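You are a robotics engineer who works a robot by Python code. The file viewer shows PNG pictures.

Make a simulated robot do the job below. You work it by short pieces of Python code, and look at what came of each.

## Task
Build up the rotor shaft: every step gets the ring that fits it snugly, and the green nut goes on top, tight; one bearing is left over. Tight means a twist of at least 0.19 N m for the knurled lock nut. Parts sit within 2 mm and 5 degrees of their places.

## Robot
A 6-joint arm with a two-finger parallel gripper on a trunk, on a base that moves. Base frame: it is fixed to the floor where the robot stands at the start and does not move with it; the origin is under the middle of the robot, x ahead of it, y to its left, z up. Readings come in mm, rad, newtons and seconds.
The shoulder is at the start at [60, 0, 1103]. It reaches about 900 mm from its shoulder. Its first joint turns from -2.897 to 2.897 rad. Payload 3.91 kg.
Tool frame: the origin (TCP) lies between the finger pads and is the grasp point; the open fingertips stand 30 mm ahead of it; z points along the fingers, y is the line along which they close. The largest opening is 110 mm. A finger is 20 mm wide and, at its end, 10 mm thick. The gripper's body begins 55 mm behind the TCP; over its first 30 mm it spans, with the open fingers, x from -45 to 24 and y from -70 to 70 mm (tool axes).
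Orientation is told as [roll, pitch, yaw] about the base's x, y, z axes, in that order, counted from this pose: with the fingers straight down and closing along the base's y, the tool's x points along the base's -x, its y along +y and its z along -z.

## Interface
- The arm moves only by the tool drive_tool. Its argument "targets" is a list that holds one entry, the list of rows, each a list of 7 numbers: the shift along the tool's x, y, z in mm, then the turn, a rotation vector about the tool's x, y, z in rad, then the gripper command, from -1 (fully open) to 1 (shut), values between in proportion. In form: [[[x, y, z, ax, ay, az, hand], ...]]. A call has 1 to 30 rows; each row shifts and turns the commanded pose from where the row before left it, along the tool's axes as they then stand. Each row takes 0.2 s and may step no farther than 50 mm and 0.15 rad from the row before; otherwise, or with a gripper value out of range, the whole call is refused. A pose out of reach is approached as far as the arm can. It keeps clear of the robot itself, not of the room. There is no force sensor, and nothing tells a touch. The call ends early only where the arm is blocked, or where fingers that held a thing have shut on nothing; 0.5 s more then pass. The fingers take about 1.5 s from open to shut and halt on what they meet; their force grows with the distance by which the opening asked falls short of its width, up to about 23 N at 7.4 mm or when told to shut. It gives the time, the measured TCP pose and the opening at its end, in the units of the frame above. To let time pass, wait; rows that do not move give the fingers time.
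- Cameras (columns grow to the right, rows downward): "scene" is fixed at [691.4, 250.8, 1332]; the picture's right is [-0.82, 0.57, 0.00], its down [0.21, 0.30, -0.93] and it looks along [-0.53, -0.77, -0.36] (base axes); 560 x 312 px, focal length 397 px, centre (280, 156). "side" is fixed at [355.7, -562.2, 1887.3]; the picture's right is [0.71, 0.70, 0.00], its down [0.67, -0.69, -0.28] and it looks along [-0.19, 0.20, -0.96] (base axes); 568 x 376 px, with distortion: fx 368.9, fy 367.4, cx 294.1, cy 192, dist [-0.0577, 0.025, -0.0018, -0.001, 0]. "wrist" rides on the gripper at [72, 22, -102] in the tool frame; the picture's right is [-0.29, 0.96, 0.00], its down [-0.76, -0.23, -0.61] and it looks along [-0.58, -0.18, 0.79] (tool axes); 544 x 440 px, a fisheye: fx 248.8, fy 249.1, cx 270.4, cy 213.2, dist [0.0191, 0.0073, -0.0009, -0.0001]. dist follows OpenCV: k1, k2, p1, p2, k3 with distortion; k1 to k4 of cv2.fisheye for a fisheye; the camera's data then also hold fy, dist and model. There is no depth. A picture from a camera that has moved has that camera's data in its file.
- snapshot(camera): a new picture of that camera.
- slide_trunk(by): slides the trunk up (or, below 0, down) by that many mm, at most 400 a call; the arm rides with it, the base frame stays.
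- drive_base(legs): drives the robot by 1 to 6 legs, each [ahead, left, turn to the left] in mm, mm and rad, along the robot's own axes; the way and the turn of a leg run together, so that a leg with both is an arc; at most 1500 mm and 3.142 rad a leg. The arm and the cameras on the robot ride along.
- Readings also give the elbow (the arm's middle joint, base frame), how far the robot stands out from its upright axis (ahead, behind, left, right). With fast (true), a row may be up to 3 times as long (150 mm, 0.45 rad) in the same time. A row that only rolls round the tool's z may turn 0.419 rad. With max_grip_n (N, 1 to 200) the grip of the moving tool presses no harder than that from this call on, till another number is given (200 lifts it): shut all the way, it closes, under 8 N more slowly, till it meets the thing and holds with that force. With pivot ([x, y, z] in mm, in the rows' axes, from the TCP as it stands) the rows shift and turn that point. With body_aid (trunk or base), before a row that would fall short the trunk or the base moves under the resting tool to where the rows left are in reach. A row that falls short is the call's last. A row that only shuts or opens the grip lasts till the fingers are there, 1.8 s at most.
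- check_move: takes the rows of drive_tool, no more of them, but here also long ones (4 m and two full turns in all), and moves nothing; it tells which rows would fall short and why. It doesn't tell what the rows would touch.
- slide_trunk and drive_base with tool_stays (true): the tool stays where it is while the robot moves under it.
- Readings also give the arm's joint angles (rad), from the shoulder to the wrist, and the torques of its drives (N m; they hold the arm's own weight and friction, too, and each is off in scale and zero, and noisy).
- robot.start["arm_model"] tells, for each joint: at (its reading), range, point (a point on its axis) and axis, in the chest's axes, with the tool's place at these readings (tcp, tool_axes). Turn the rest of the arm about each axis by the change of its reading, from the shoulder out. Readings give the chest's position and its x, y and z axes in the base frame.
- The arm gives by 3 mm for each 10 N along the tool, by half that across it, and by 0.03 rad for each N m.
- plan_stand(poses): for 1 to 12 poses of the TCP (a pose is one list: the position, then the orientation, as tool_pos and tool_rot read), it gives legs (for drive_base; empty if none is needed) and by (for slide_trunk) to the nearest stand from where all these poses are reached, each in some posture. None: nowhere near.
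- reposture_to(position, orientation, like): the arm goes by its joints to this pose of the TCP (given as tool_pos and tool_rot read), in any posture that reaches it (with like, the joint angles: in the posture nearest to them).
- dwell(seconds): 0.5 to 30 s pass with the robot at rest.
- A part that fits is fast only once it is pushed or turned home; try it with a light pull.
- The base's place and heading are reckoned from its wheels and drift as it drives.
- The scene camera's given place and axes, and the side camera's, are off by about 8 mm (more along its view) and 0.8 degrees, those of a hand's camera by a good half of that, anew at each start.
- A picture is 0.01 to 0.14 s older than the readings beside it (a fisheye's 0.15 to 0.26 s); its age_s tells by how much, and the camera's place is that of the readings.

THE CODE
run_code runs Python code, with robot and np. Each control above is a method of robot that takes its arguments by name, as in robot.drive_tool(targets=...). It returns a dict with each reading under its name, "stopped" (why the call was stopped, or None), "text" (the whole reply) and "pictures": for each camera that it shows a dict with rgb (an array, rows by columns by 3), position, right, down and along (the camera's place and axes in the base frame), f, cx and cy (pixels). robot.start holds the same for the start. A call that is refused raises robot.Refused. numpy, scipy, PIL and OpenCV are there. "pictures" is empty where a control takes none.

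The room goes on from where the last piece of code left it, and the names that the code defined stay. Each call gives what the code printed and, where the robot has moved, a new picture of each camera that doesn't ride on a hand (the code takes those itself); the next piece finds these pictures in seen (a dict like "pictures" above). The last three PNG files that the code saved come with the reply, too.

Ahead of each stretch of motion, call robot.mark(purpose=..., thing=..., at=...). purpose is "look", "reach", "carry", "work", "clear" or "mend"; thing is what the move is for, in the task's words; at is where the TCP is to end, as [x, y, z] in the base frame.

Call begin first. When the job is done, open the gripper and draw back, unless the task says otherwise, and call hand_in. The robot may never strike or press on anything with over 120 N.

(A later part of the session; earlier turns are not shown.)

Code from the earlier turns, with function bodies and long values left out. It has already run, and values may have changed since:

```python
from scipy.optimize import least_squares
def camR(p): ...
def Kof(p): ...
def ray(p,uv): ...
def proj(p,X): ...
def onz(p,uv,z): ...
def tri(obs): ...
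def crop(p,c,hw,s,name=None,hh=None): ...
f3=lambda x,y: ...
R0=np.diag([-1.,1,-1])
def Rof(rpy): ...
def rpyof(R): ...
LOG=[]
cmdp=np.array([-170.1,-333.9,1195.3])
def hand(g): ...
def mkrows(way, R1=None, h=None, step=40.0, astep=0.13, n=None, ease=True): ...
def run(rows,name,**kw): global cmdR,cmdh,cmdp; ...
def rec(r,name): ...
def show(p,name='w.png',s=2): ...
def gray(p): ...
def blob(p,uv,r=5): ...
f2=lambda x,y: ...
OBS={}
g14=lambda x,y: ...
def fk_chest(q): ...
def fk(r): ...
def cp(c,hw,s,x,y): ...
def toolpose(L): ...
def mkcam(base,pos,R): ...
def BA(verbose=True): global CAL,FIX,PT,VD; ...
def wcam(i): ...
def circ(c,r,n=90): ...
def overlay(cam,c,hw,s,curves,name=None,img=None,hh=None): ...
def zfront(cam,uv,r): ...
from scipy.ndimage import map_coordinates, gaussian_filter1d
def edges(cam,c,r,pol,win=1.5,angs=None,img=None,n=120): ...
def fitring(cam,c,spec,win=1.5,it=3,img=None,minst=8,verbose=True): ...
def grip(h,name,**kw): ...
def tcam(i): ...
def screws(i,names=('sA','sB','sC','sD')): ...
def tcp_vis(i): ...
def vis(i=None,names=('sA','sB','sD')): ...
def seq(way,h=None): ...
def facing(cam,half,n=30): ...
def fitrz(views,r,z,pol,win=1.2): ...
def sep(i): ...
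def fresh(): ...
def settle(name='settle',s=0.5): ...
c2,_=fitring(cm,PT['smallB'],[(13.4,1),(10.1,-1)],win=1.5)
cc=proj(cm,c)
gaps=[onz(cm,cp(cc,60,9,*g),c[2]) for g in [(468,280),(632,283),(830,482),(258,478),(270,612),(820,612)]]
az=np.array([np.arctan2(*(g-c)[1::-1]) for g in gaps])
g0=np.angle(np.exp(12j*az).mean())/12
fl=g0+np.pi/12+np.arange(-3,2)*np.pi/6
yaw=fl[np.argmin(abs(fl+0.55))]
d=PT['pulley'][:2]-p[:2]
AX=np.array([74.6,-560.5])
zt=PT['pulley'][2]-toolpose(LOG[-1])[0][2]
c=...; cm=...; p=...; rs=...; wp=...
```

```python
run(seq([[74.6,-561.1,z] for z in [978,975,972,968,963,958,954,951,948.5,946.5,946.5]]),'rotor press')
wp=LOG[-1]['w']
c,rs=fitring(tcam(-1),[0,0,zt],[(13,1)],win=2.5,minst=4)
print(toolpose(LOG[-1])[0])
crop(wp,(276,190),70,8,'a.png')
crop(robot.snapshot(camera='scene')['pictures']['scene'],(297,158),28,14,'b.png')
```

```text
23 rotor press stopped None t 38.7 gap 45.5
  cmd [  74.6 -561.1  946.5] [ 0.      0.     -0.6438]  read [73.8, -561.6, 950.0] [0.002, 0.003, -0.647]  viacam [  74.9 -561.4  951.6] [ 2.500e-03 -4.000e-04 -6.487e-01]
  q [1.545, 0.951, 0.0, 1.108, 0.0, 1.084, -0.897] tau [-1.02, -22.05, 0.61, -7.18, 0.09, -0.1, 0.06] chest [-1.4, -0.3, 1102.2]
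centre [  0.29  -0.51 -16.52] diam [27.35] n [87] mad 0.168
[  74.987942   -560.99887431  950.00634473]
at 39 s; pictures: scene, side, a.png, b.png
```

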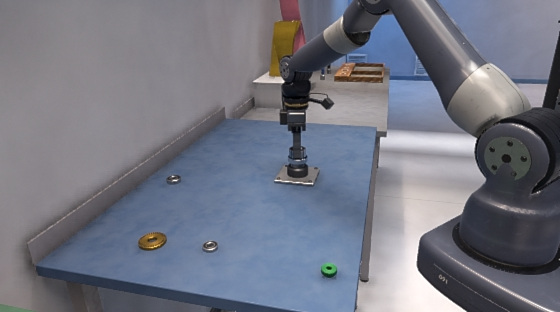

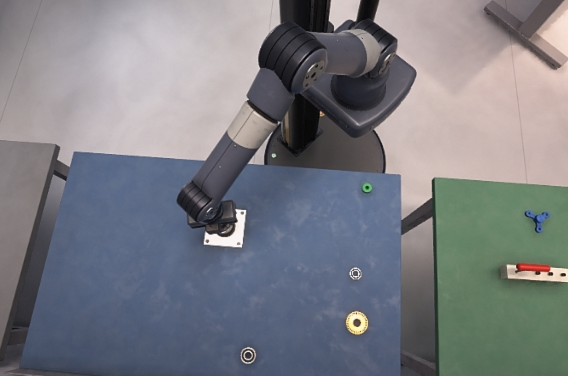

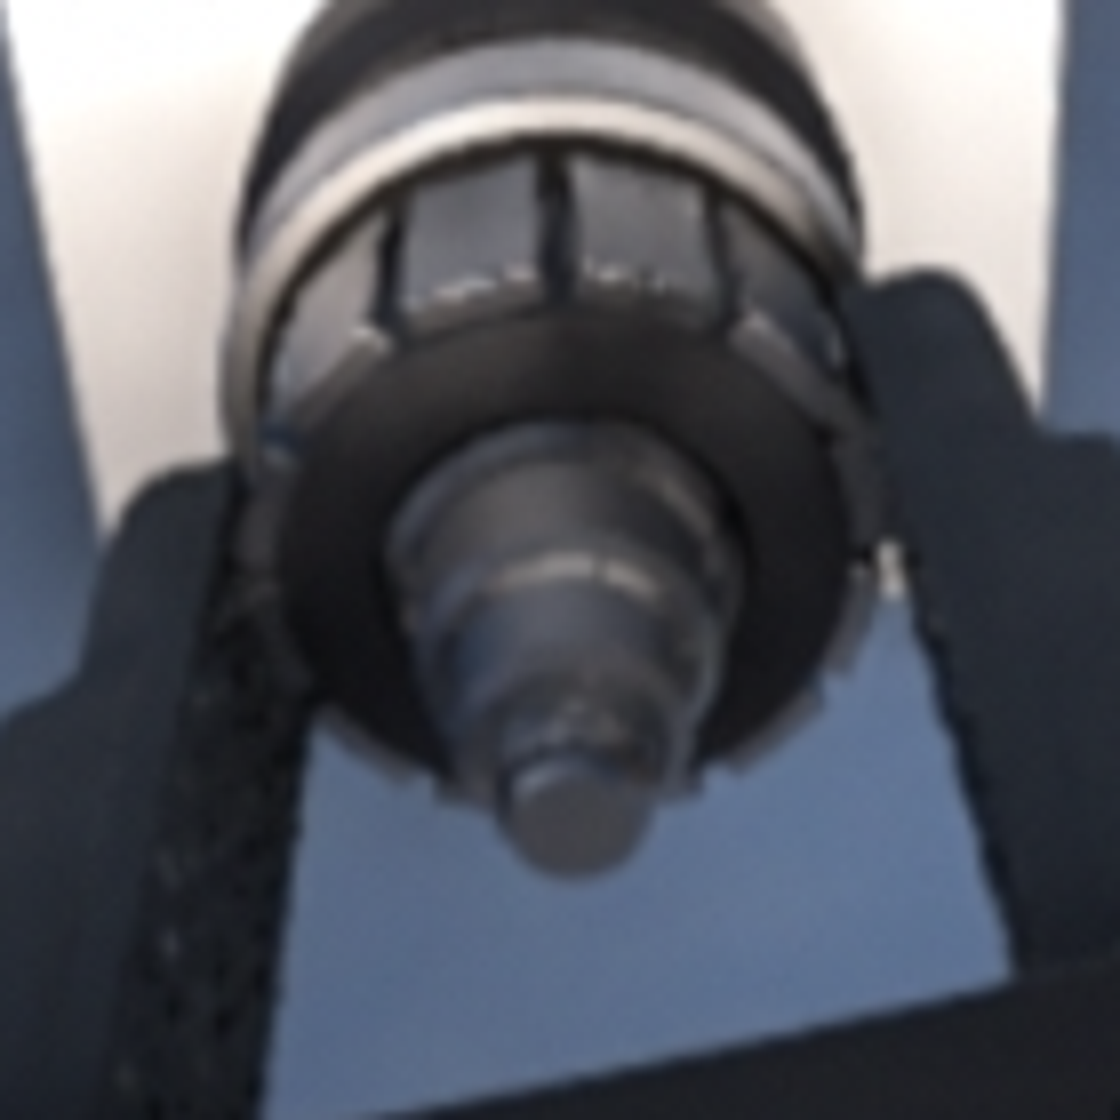

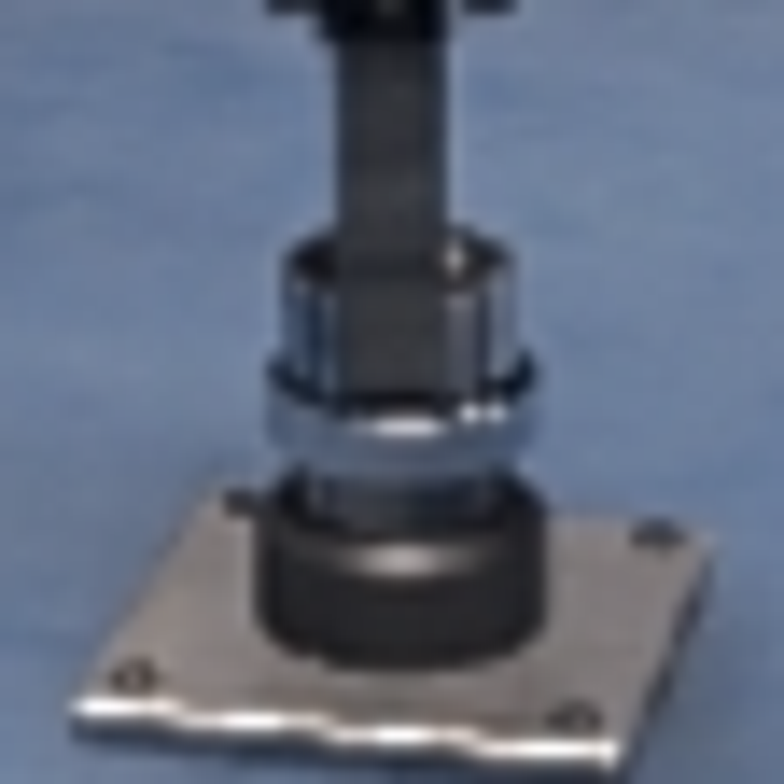

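```python
robot.mark(purpose='clear',thing='rotor ring',at=[74.6,-561,985])
rows=seq([[74.6,-561,949]])+[[0,0,0,0,0,0,hand(62)]]+[[0,0,-16,0,0,0,hand(84)],[0,0,-20,0,0,0,hand(84)]]
run(rows,'rotor clear'); iclear=len(LOG)-1
robot.mark(purpose='reach',thing='brass disc',at=[512.9,-490.1,878])
rows=mkrows([[88,-561,1005],[140,-556,1010],[440,-500,960],[512.9,-490.1,908]],step=45)
print(robot.check_move(targets=[rows])['text'])
run(rows,'above gear')
wp=settle(); cm=wcam(-1)
def yel(p): a=p['rgb'].astype(float); return a[...,0]-a[...,2]
c,rs=fitring(cm,PT['gear'],[(30,-1),(10.3,1)],win=2.5,minst=4,img=yel(cm))
overlay(cm,proj(cm,c),60,9,[circ(c,rs[0]),circ(c,rs[1]),circ([*c[:2],846.4],rs[0]),circ([*c[:2],846.4],rs[1])],'a.png'); show(wp)
crop(LOG[iclear]['w'],(276,160),70,8,'b.png')
print(toolpose(LOG[-1])[0])
```

```text
24 rotor clear stopped None t 40.1 gap 83.5
  cmd [  74.6 -561.   985. ] [ 0.      0.     -0.6438]  read [73.6, -560.9, 986.5] [0.004, 0.003, -0.647]  viacam [  75.2 -560.4  986.3] [ 0.0037  0.0012 -0.6479]
  q [1.546, 0.895, 0.0, 1.089, 0.0, 1.159, -0.899] tau [0.03, -22.7, 0.46, -7.91, -0.11, 0.16, 0.06] chest [-1.3, -0.5, 1102.0]
every row is in reach
25 above gear stopped None t 44.1 gap 83.5
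  cmd [ 512.9 -490.1  908. ] [ 0.      0.     -0.6438]  read [512.6, -491.3, 907.9] [0.004, 0.004, -0.647]  viacam [ 512.7 -491.   907.5] [ 0.0035  0.002  -0.6476]
  q [0.829, 1.33, 0.0, 0.471, 0.003, 1.344, -0.182] tau [0.02, -28.72, 0.48, -8.28, -0.12, 0.1, 0.03] chest [1.8, -0.9, 1102.8]
26 settle stopped None t 44.6 gap 83.5
  cmd [ 512.9 -490.1  908. ] [ 0.      0.     -0.6438]  read [509.8, -490.6, 909.1] [0.004, 0.003, -0.647]  viacam [ 512.  -491.2  908.6] [ 0.002   0.003  -0.6482]
  q [0.829, 1.326, 0.0, 0.476, 0.003, 1.34, -0.183] tau [-0.28, -28.13, 0.33, -8.32, -0.1, 0.15, 0.06] chest [1.8, -0.9, 1102.8]
centre [ 512.85 -491.35  854.02] diam [58.64 20.28] n [120, 120] mad 0.146
[ 510.92647432 -490.45215938  908.43269844]
at 45 s; pictures: scene, side, a.png, w.png, b.png
```

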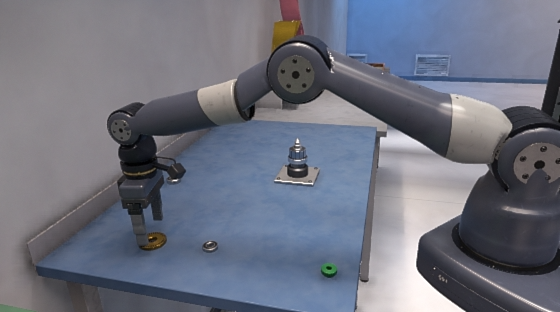

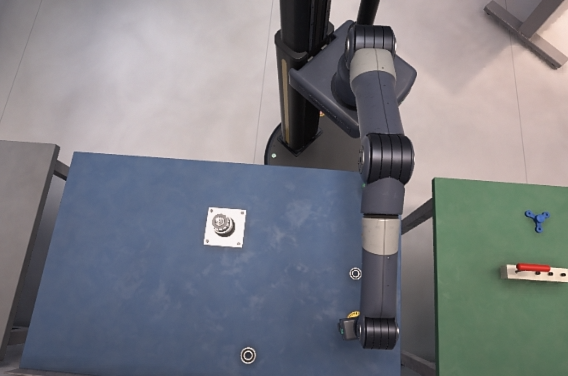

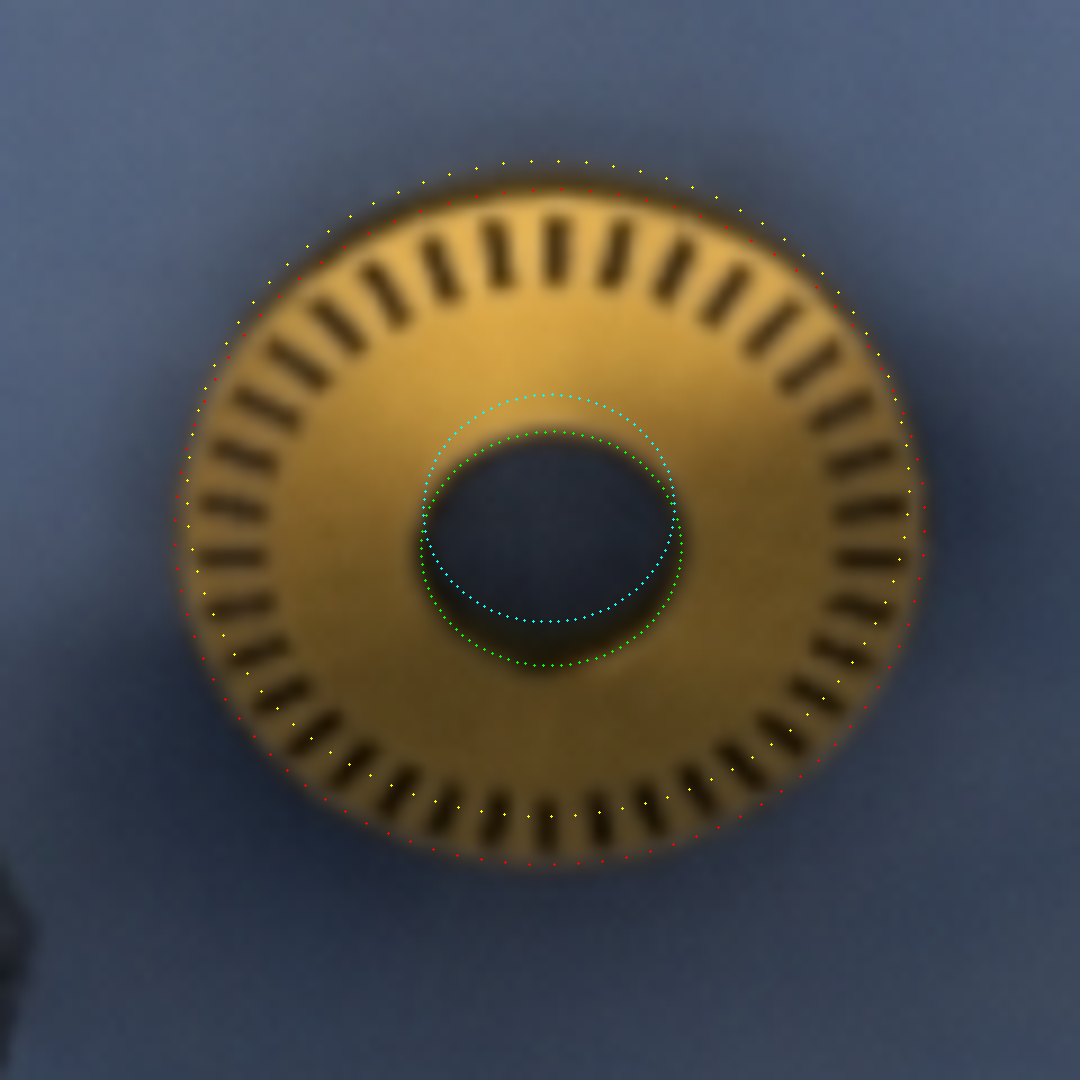

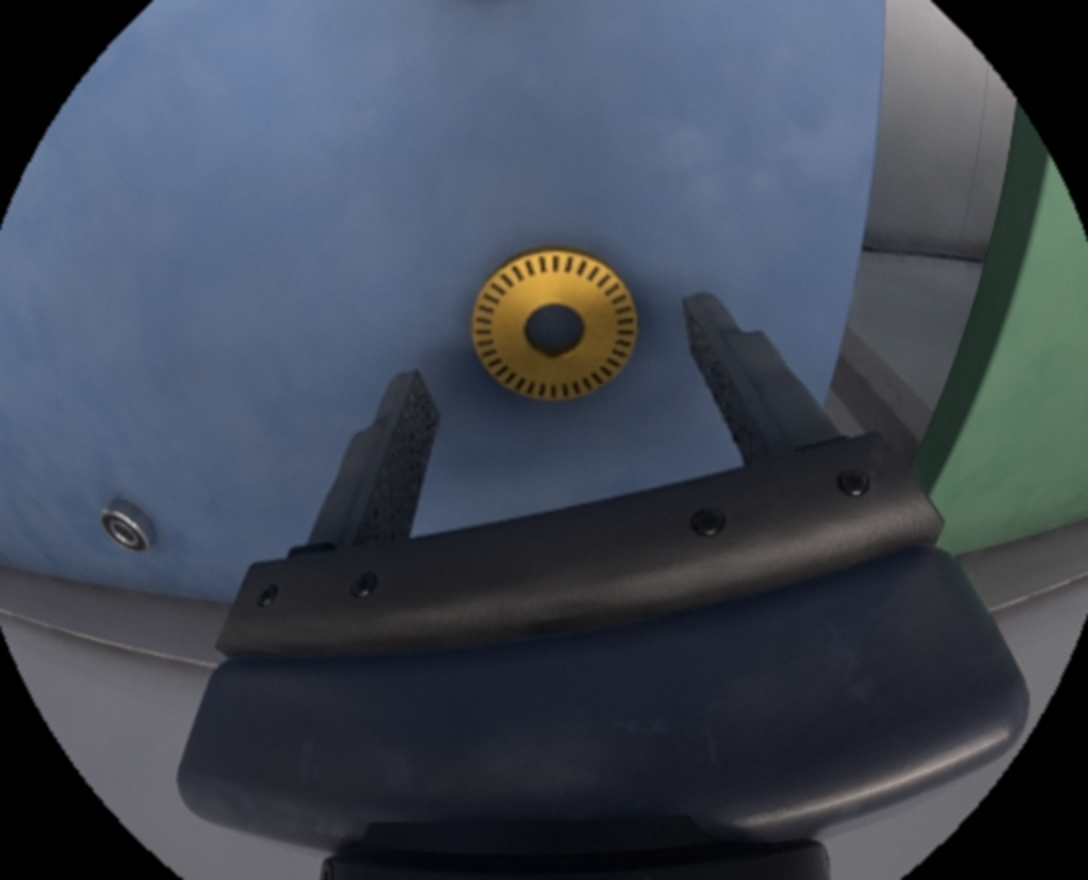

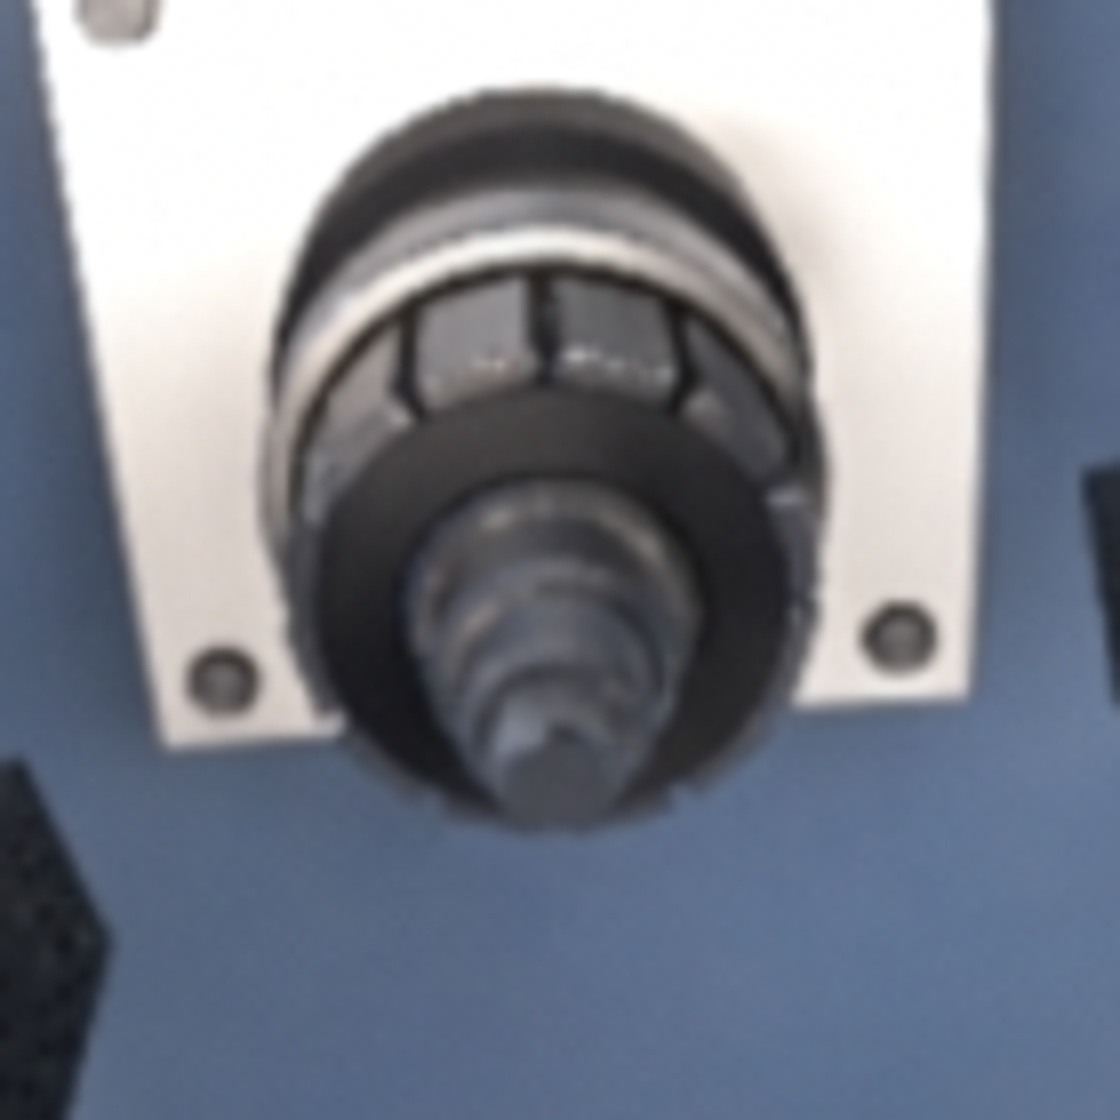

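```python
OBS[26]={'gear':proj(cm,c)}
cb,rb=fitring(cm,onz(cm,f2(123,530),858.3),[(16.5,1),(12,-1),(8.5,1)],win=1.6,minst=4)
OBS[26]['midB']=proj(cm,cb); OBS[3].pop('midB')
overlay(cm,proj(cm,cb),20,20,[circ(cb,r,40) for r in [20,8.5]],'b.png')
BA(False); print(PT['gear'],PT['midB'],PT['tab2']); p,R=tcp_vis(26); print(p)
run(mkrows([[513.4,-490.8,878.2]],step=12),'at gear')
p=toolpose(LOG[-1])[0]; print(p)
c,rs=fitring(tcam(-1),[0,0,PT['gear'][2]-p[2]],[(29.5,-1),(10.3,1)],win=2.5,minst=4,img=yel(LOG[-1]['w']))
crop(LOG[-1]['w'],(276,180),100,5,'a.png')
```

```text
centre [ 365.39 -751.99  858.3 ] diam [34.24 23.57 15.5 ] n [120, 120, 95] mad 0.271
[ 512.6645899  -490.80679564  854.7085962 ] [ 366.41415656 -748.34489731  859.57191378] [325.58648998 -86.28648479 846.04095776]
[ 510.99803219 -490.27554259  908.25259264]
27 at gear stopped None t 45.6 gap 83.4
  cmd [ 513.4 -490.8  878.2] [ 0.      0.     -0.6438]  read [511.4, -491.9, 880.4] [0.0, 0.003, -0.647]  viacam [ 511.7 -491.9  880.8] [-1.000e-04  6.000e-04 -6.465e-01]
  q [0.829, 1.375, 0.0, 0.464, 0.0, 1.304, -0.182] tau [-0.67, -24.47, 0.47, -7.21, -0.05, -0.14, 0.08] chest [1.5, -0.7, 1102.9]
[ 511.27005098 -491.56702577  879.88674857]
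centre [ -0.2    1.27 -25.18] diam [57.54 20.17] n [120, 120] mad 0.101
at 46 s; pictures: scene, side, b.png, a.png
```

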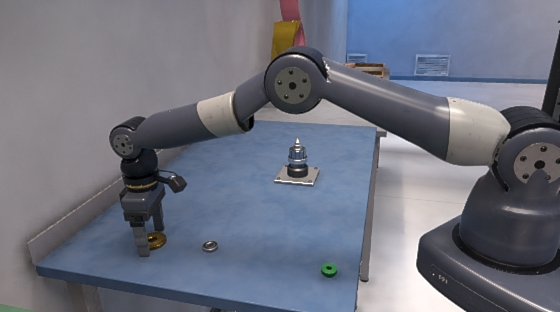

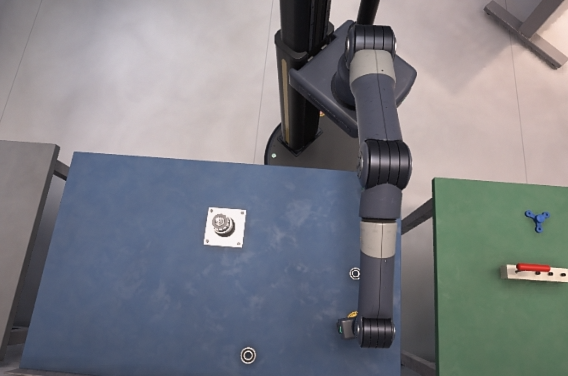

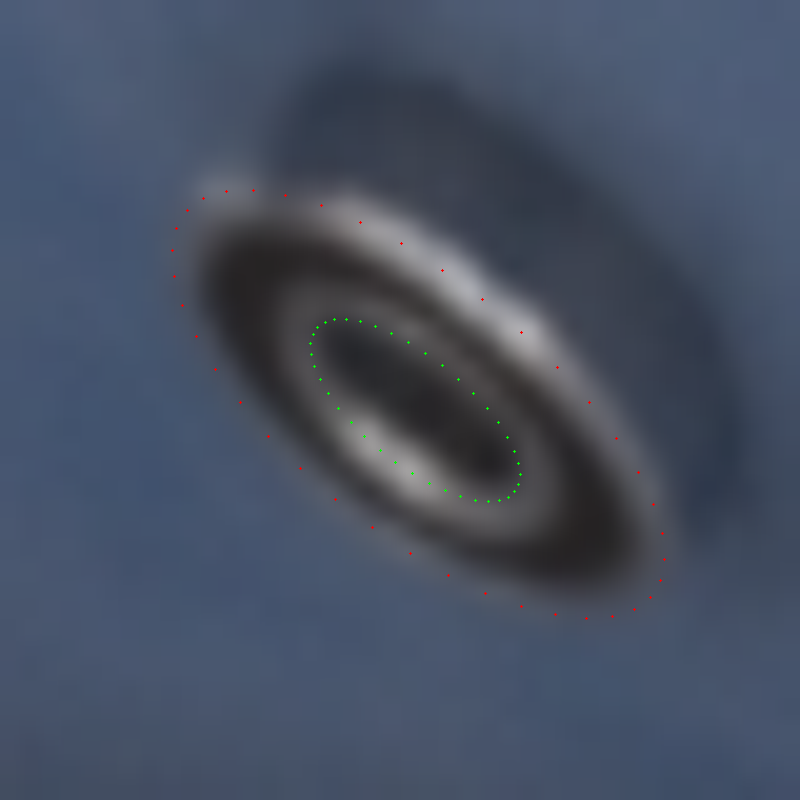

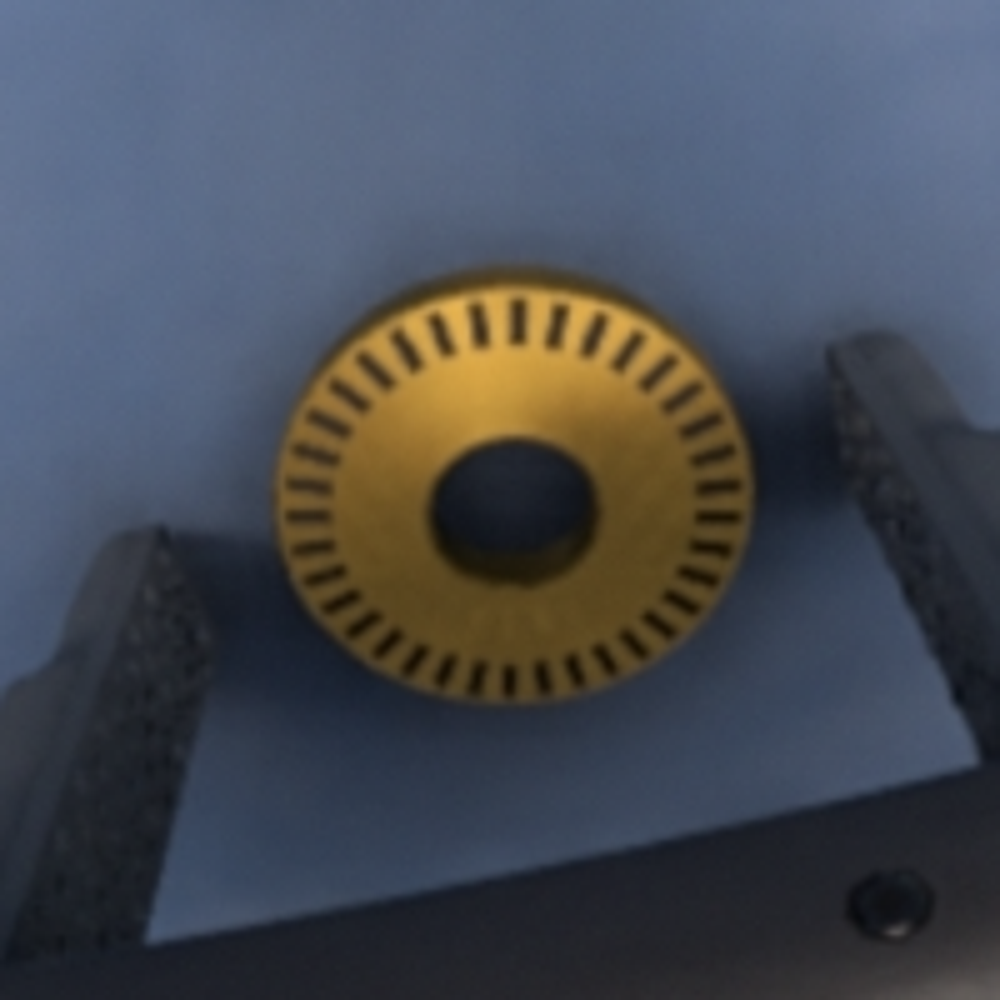

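```python
wp=settle()
p=toolpose(LOG[-1])[0]; print(p)
c,rs=fitring(tcam(-1),[0,0,PT['gear'][2]-p[2]],[(29.5,-1),(10.3,1)],win=2.5,minst=4,img=yel(LOG[-1]['w']))
crop(LOG[-1]['w'],(276,180),100,5,'a.png')
crop(robot.snapshot(camera='scene')['pictures']['scene'],(150,235),28,14,'b.png')
```

```text
28 settle stopped None t 46.1 gap 83.4
  cmd [ 513.4 -490.8  878.2] [ 0.      0.     -0.6438]  read [511.4, -491.9, 880.4] [0.0, 0.001, -0.647]  viacam [ 511.7 -491.9  880.8] [-8.000e-04  1.000e-04 -6.465e-01]
  q [0.829, 1.374, 0.0, 0.464, 0.0, 1.302, -0.182] tau [-0.33, -25.76, 0.44, -6.96, -0.02, -0.04, 0.04] chest [1.5, -0.6, 1102.8]
[ 511.58527607 -491.89201365  880.39843841]
centre [  0.69   1.22 -25.69] diam [58.3  20.18] n [120, 120] mad 0.15
at 46 s; pictures: scene, side, a.png, b.png
```

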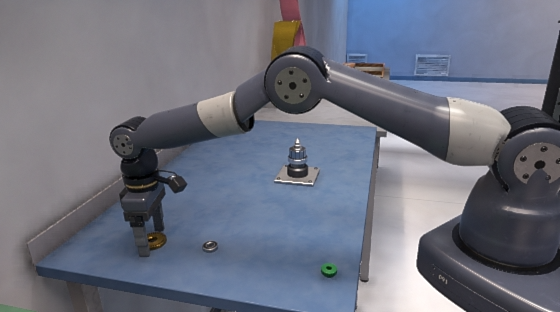

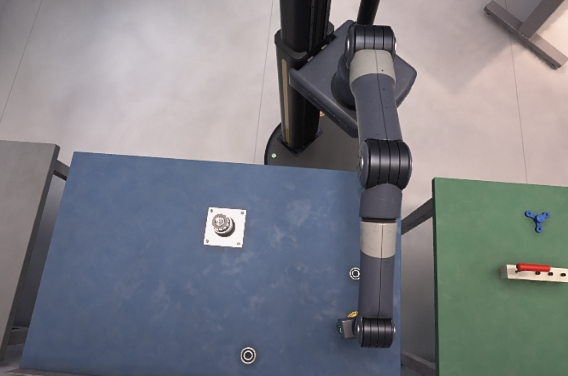

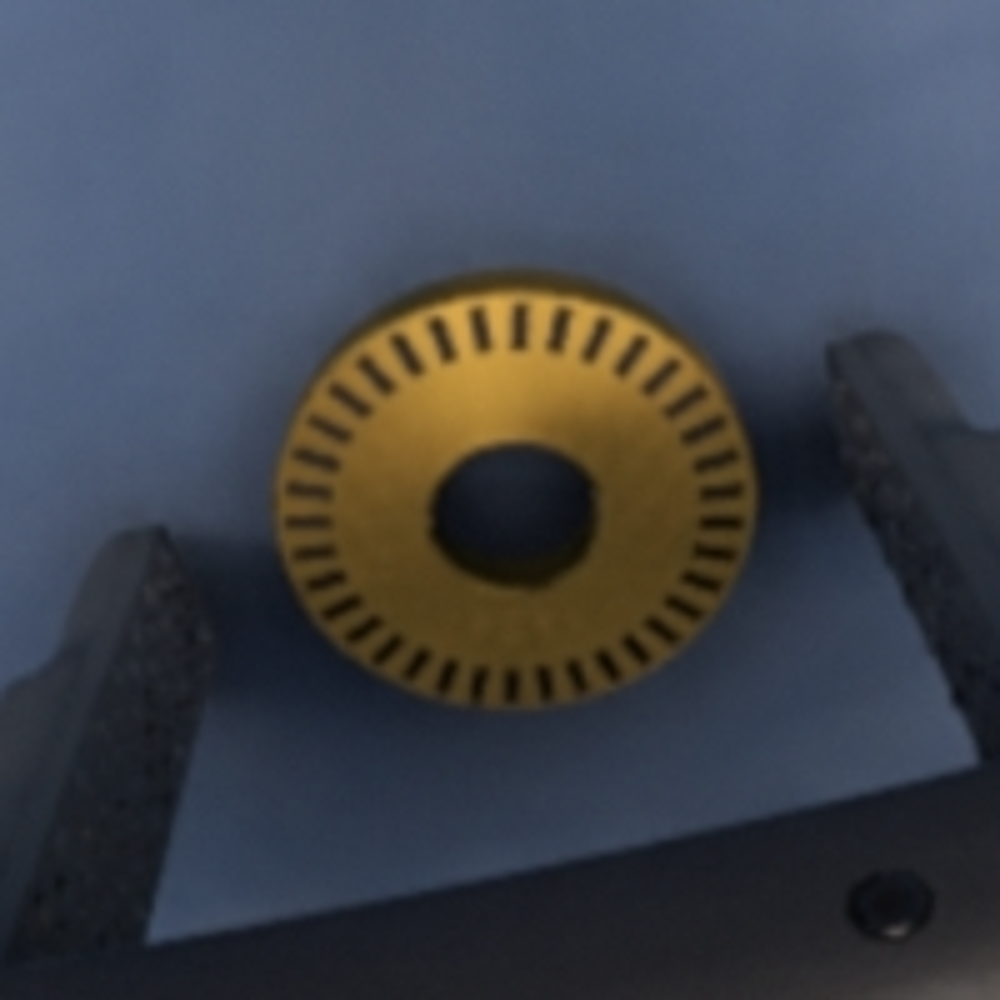

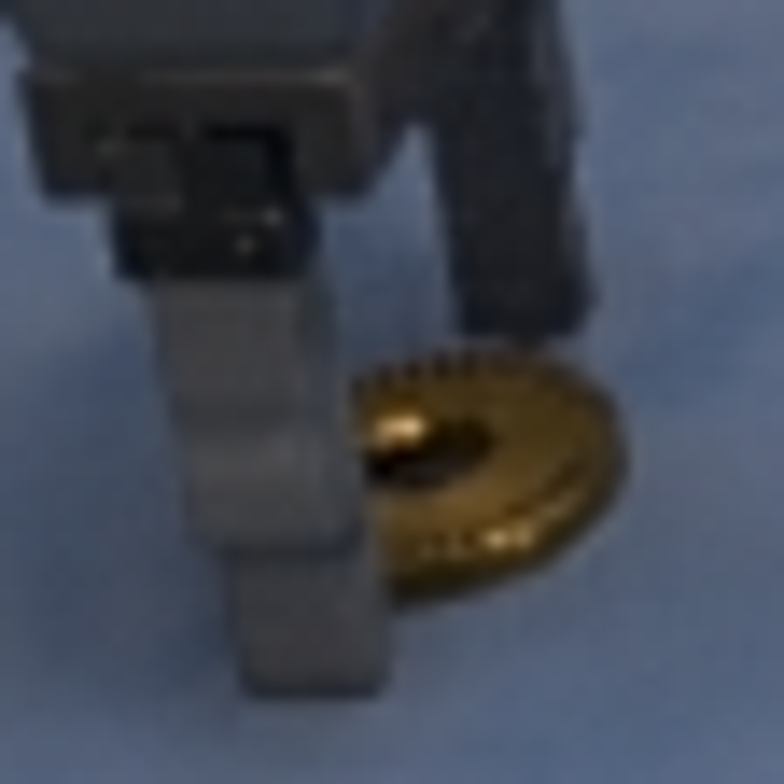

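```python
tc=tcam(-1); g=np.clip((tc['rgb']/255.)**0.6*1.4*255-30,0,255).astype(np.uint8)
overlay(tc,proj(tc,c),55,10,[circ(c,29.2,60),circ(c,10.3,40),circ(c-[0,0,8],30,60),circ(c-[0,0,8],10.3,40),circ(c-[0,0,4.5],10.3,40)],'a.png',img=g)
# slot ring as an exact scale: height of the disc's top from two views
def slots(cam,c):
    a=np.linspace(0,2*np.pi,1440,endpoint=False); G=cam['rgb'][...,0].astype(float); out=[]
    def pol(r,a): uv=proj(cam,np.c_[c[0]+r*np.cos(a),c[1]+r*np.sin(a),np.full(len(a),c[2])]); return map_coordinates(G,uv.T[::-1],order=1)
    v=np.log(pol(24.5,a)); F=np.fft.rfft(v); n=20+np.argmax(abs(F[20:60])); ph=(np.pi-np.angle(F[n]))/n
    for k in range(n):
        a0=ph+k*2*np.pi/n; rr=np.arange(20,28.2,0.1); o=np.ones(len(rr))
        d=np.clip(1-pol(rr,a0*o)/(0.5*pol(rr,(a0+np.pi/n)*o)+0.5*pol(rr,(a0-np.pi/n)*o)),0,1); d=np.clip(d/d.max()-.3,0,.4)
        r=(d*rr).sum()/d.sum(); out.append([c[0]+r*np.cos(a0),c[1]+r*np.sin(a0)])
    out=np.array(out); s=least_squares(lambda x:np.linalg.norm(out-x[:2],axis=1)-x[2],[*c[:2],24.5],loss='soft_l1',f_scale=.1); return s.x
for z in [852,854.7,857]:
    print(z,[slots(wcam(i),onz(wcam(i),uv,z)).round(2) for i,uv in [(26,OBS[26]['gear']),(28,proj(tc,c))]])
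```

```text
852 [array([ 513.72, -492.03,   25.34]), array([ 514.05, -492.75,   25.42])]
854.7 [array([ 512.93, -491.08,   24.97]), array([ 513.11, -491.62,   24.99])]
857 [array([ 512.22, -490.23,   24.62]), array([ 512.26, -490.61,   24.56])]
at 46 s; pictures: a.png
```

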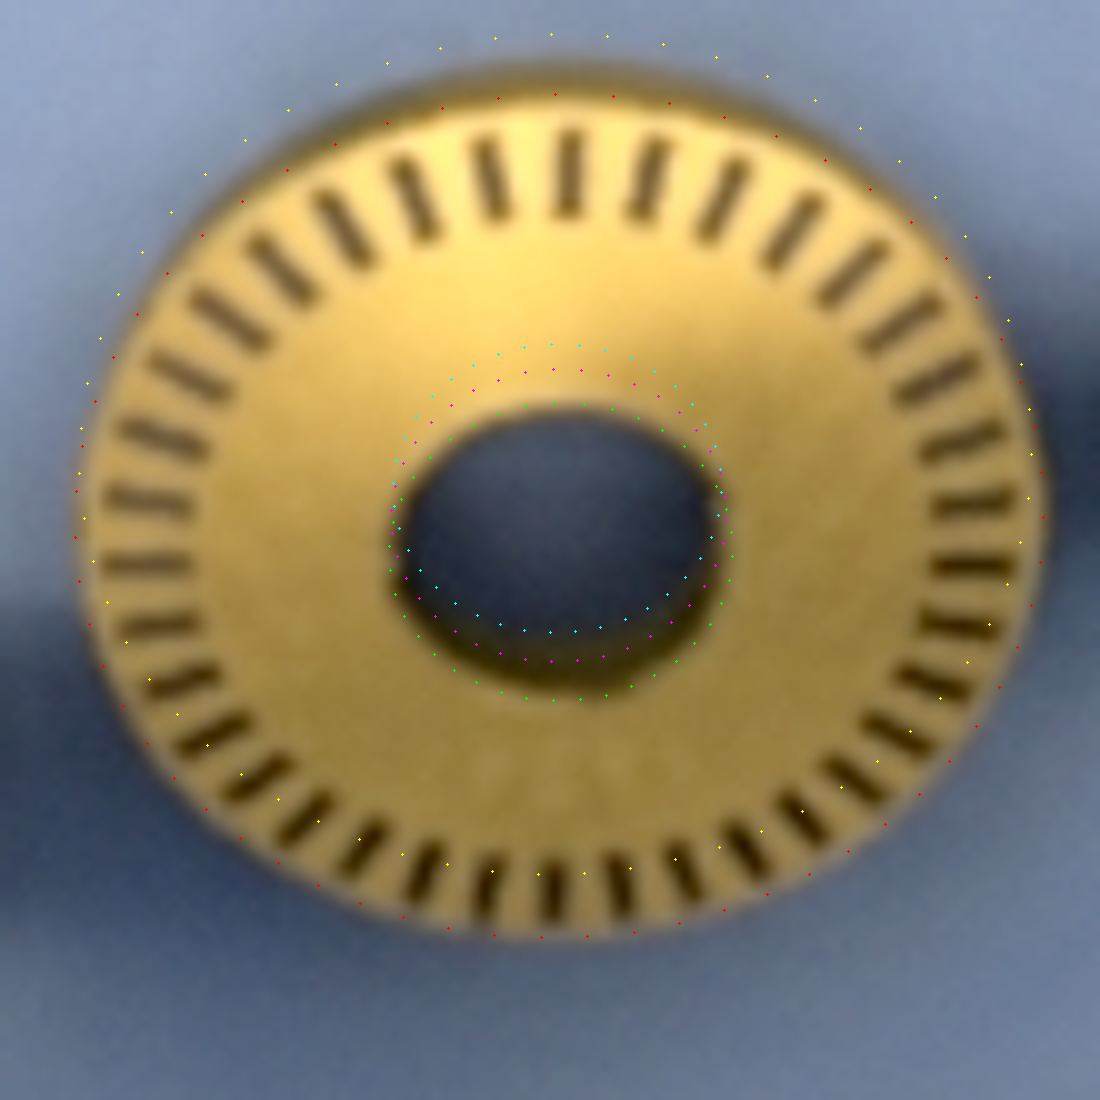

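```python
wp=grip(1,'grip gear')
zt=855.3-toolpose(LOG[-1])[0][2]
tc=tcam(-1); c,rs=fitring(tc,[0,0,zt],[(29,-1),(10.3,1)],win=2.5,minst=4,img=yel(tc)); print(slots(tc,c))
if 54<LOG[-1]['r']['finger_gap']<61:
    robot.mark(purpose='carry',thing='brass disc',at=[74.6,-560.5,968])
    run(mkrows([[507,-490,912],[330,-518,995],[120,-553,1018],[74.6,-560.9,1006]],step=42),'gear above')
    wp=settle()
    tc=tcam(-1); c,rs=fitring(tc,[0,0,zt],[(29,-1),(10.3,1)],win=2.5,minst=4,img=yel(tc)); sl=slots(tc,c); print(sl)
    cm=wcam(-1); show(wp)
    overlay(cm,proj(cm,[*AX,970]),60,9,[circ([*AX,962.7],3.5,30),circ([*AX,954],7.5,50)],'a.png')
    p,R=vis(names=('sA','sB')); print('ring',p+R@R0@np.array([*sl[:2],zt]))
```

```text
29 grip gear stopped None t 47.3 gap 57.3
  cmd [ 513.4 -490.8  878.2] [ 0.      0.     -0.6438]  read [511.3, -491.5, 880.1] [0.001, 0.0, -0.646]  viacam [ 513.7 -491.3  881.2] [ 0.001   0.0021 -0.6467]
  q [0.827, 1.374, 0.0, 0.466, 0.002, 1.302, -0.182] tau [1.25, -24.69, 0.34, -6.59, -0.67, -0.2, 0.15] chest [1.6, -0.5, 1102.8]
centre [  0.14  -0.2  -24.7 ] diam [57.78 19.93] n [120, 120] mad 0.146
[ 0.51517875 -0.25057456 24.81685457]
30 gear above stopped None t 51.8 gap 57.3
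  cmd [  74.6 -560.9 1006. ] [ 0.      0.     -0.6438]  read [73.0, -562.4, 1006.0] [0.0, 0.001, -0.647]  viacam [  74.3 -561.2 1006.7] [ 1.700e-03 -3.000e-04 -6.483e-01]
  q [1.546, 0.871, 0.0, 1.07, 0.0, 1.201, -0.899] tau [-0.47, -23.34, 0.69, -8.62, -0.19, 0.19, 0.12] chest [-0.5, -1.8, 1102.4]
31 settle stopped None t 52.3 gap 57.3
  cmd [  74.6 -560.9 1006. ] [ 0.      0.     -0.6438]  read [73.0, -562.4, 1006.0] [0.002, 0.001, -0.647]  viacam [  74.3 -561.2 1006.7] [ 1.900e-03 -5.000e-04 -6.484e-01]
  q [1.546, 0.871, 0.0, 1.07, 0.0, 1.201, -0.899] tau [-0.25, -23.87, 0.44, -8.28, -0.09, 0.15, 0.08] chest [-0.6, -1.8, 1102.4]
centre [  0.16  -0.19 -24.7 ] diam [57.3  20.35] n [116, 75] mad 0.102
[ 0.51815399 -0.26397464 24.78405448]
  sA [0.25 0.05 0.  ] [4.95];  sB [0.35 0.03 0.  ] [4.85];
  vis tcp [  74.21 -561.23 1005.79] kin [  74.39 -561.21 1005.82] shaft [  74.06 -560.47  858.82] [  74.61 -560.46  962.94]
ring [  74.46396818 -561.71838971  981.08451524]
at 52 s; pictures: scene, side, w.png, a.png
```

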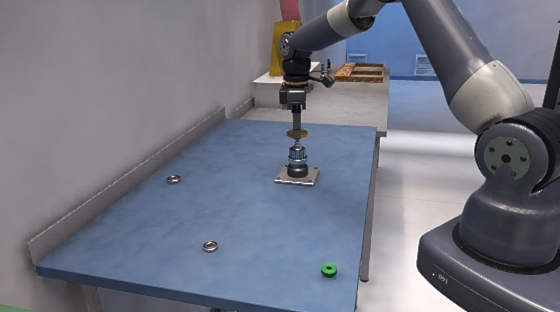

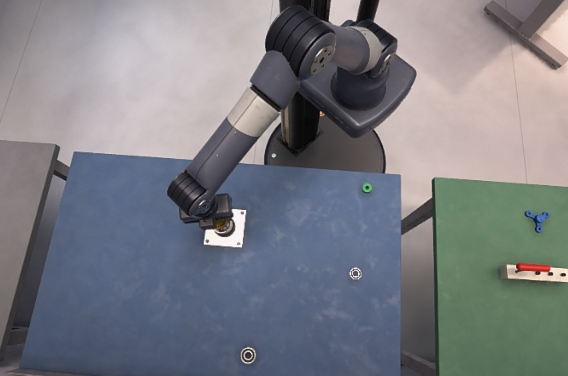

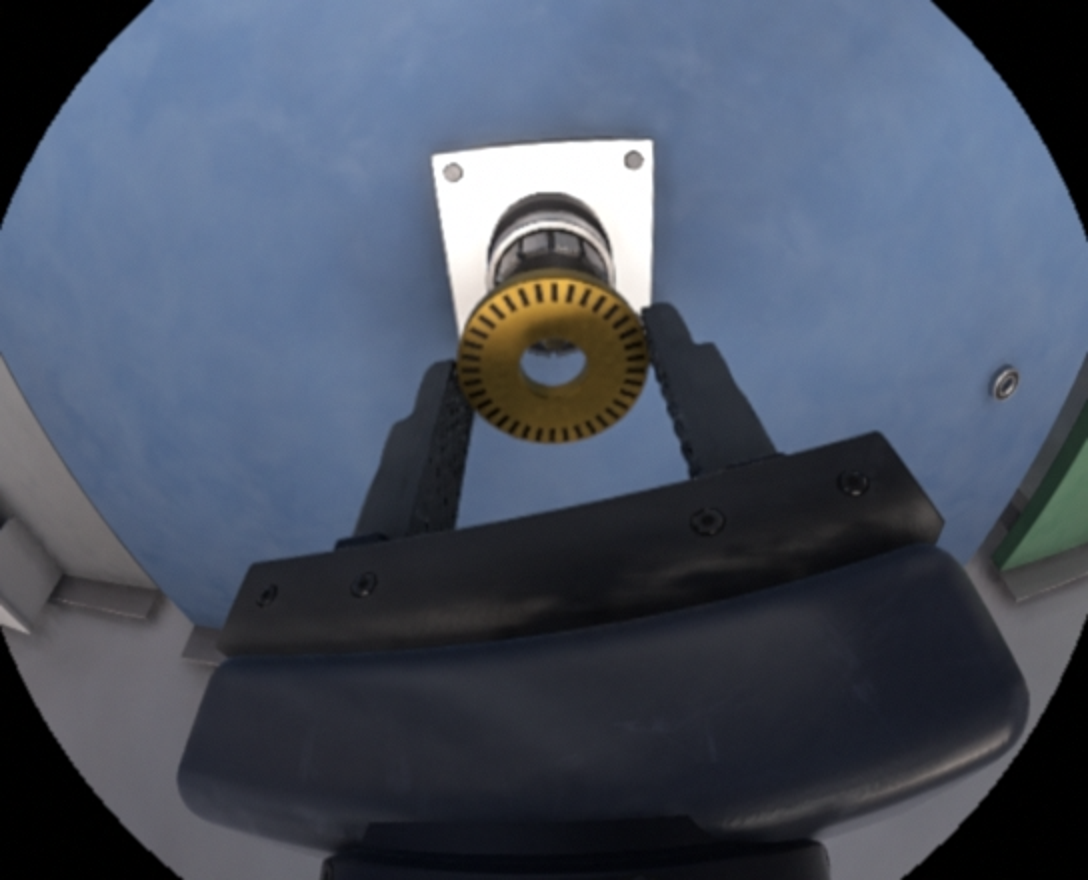

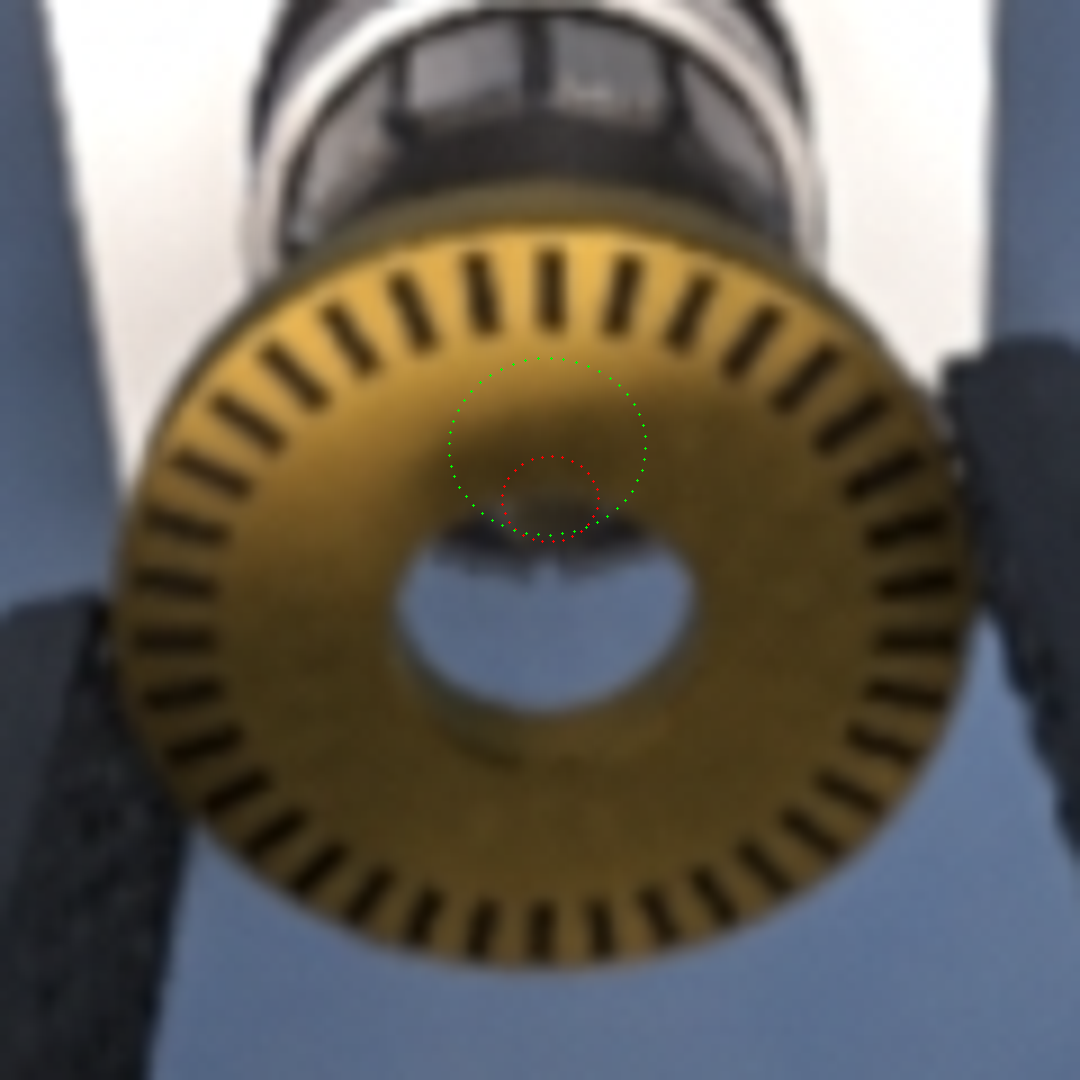

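```python
run(mkrows([[74.7,-560.5,982]],step=10),'gear over s4')
wp=settle(); cm=wcam(-1)
p,R=vis(names=('sA','sB')); ring=p+R@R0@np.array([*sl[:2],zt]); print('ring',ring)
cm=wcam(-1)
overlay(cm,proj(cm,[*AX,958]),60,9,[circ([*AX,962.9],3.5,30),circ([*ring[:2],962.9],3.5,30),circ(ring,10.3,50)],'a.png')
```

```text
32 gear over s4 stopped None t 53.2 gap 57.3
  cmd [  74.7 -560.5  982. ] [ 0.      0.     -0.6438]  read [73.7, -561.8, 980.6] [0.002, 0.001, -0.647]  viacam [  75.  -560.9  981.5] [ 1.600e-03  2.000e-04 -6.457e-01]
  q [1.546, 0.902, 0.0, 1.093, 0.0, 1.148, -0.899] tau [-0.11, -24.78, 0.58, -8.19, -0.05, 0.09, 0.07] chest [-0.6, -2.0, 1102.3]
33 settle stopped None t 53.7 gap 57.3
  cmd [  74.7 -560.5  982. ] [ 0.      0.     -0.6438]  read [74.0, -561.9, 980.7] [0.002, 0.001, -0.647]  viacam [  75.3 -561.1  981.6] [ 6.000e-04 -4.000e-04 -6.458e-01]
  q [1.546, 0.902, 0.0, 1.093, 0.0, 1.147, -0.899] tau [-0.48, -23.84, 0.44, -8.05, -0.08, 0.12, 0.08] chest [-0.6, -1.9, 1102.4]
  sA [0.62 0.01 0.  ] [4.73];  sB [0.45 0.03 0.  ] [4.75];
  vis tcp [  74.31 -560.64  981.25] kin [  74.68 -560.63  981.23] shaft [  74.13 -560.49  858.81] [  74.67 -560.48  962.92]
ring [  74.56063311 -561.13656884  956.54368646]
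at 54 s; pictures: scene, side, a.png
```

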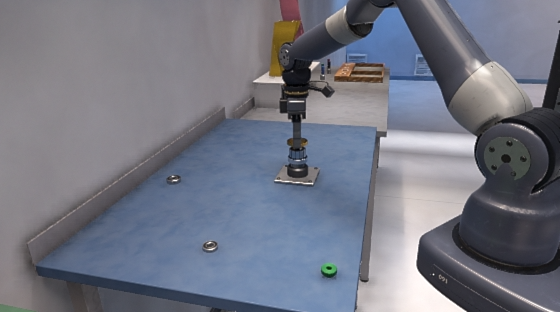

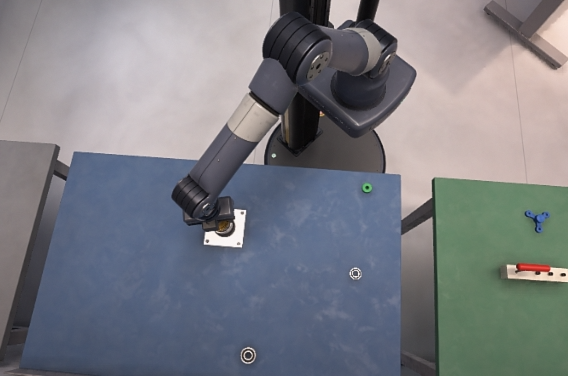

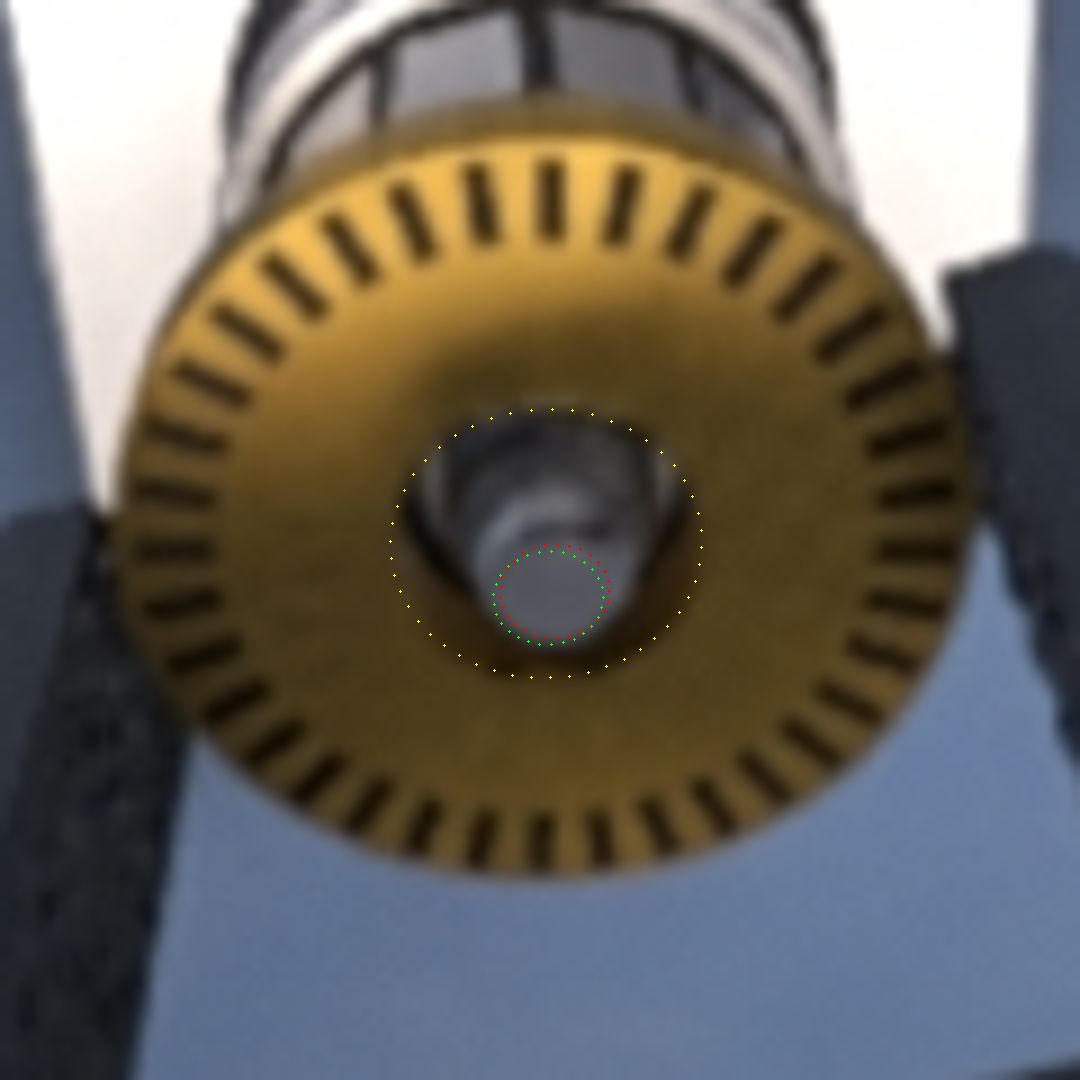

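```python
run(seq([[74.8,-560.2,z] for z in [980,978,976,973.5,971,969,967,965,965]]),'gear press')
wp=LOG[-1]['w']; tc=tcam(-1); print(slots(tc,[*sl[:2],zt]),sl)
print(toolpose(LOG[-1])[0])
crop(wp,(276,190),70,8,'a.png')
crop(robot.snapshot(camera='scene')['pictures']['scene'],(297,158),28,14,'b.png')
```

```text
34 gear press stopped None t 55.6 gap 57.3
  cmd [  74.8 -560.2  965. ] [ 0.      0.     -0.6438]  read [73.1, -561.2, 969.1] [0.0, 0.001, -0.647]  viacam [  74.4 -561.   970.1] [-3.000e-04  0.000e+00 -6.465e-01]
  q [1.546, 0.922, 0.0, 1.1, -0.002, 1.122, -0.897] tau [-0.91, -18.67, 0.29, -6.62, 0.23, -0.34, 0.04] chest [-0.9, -0.1, 1104.3]
[ 0.54656554 -0.26140448 24.79717837] [ 0.51815399 -0.26397464 24.78405448]
[  74.19553379 -560.52060707  968.73078211]
at 56 s; pictures: scene, side, a.png, b.png
```

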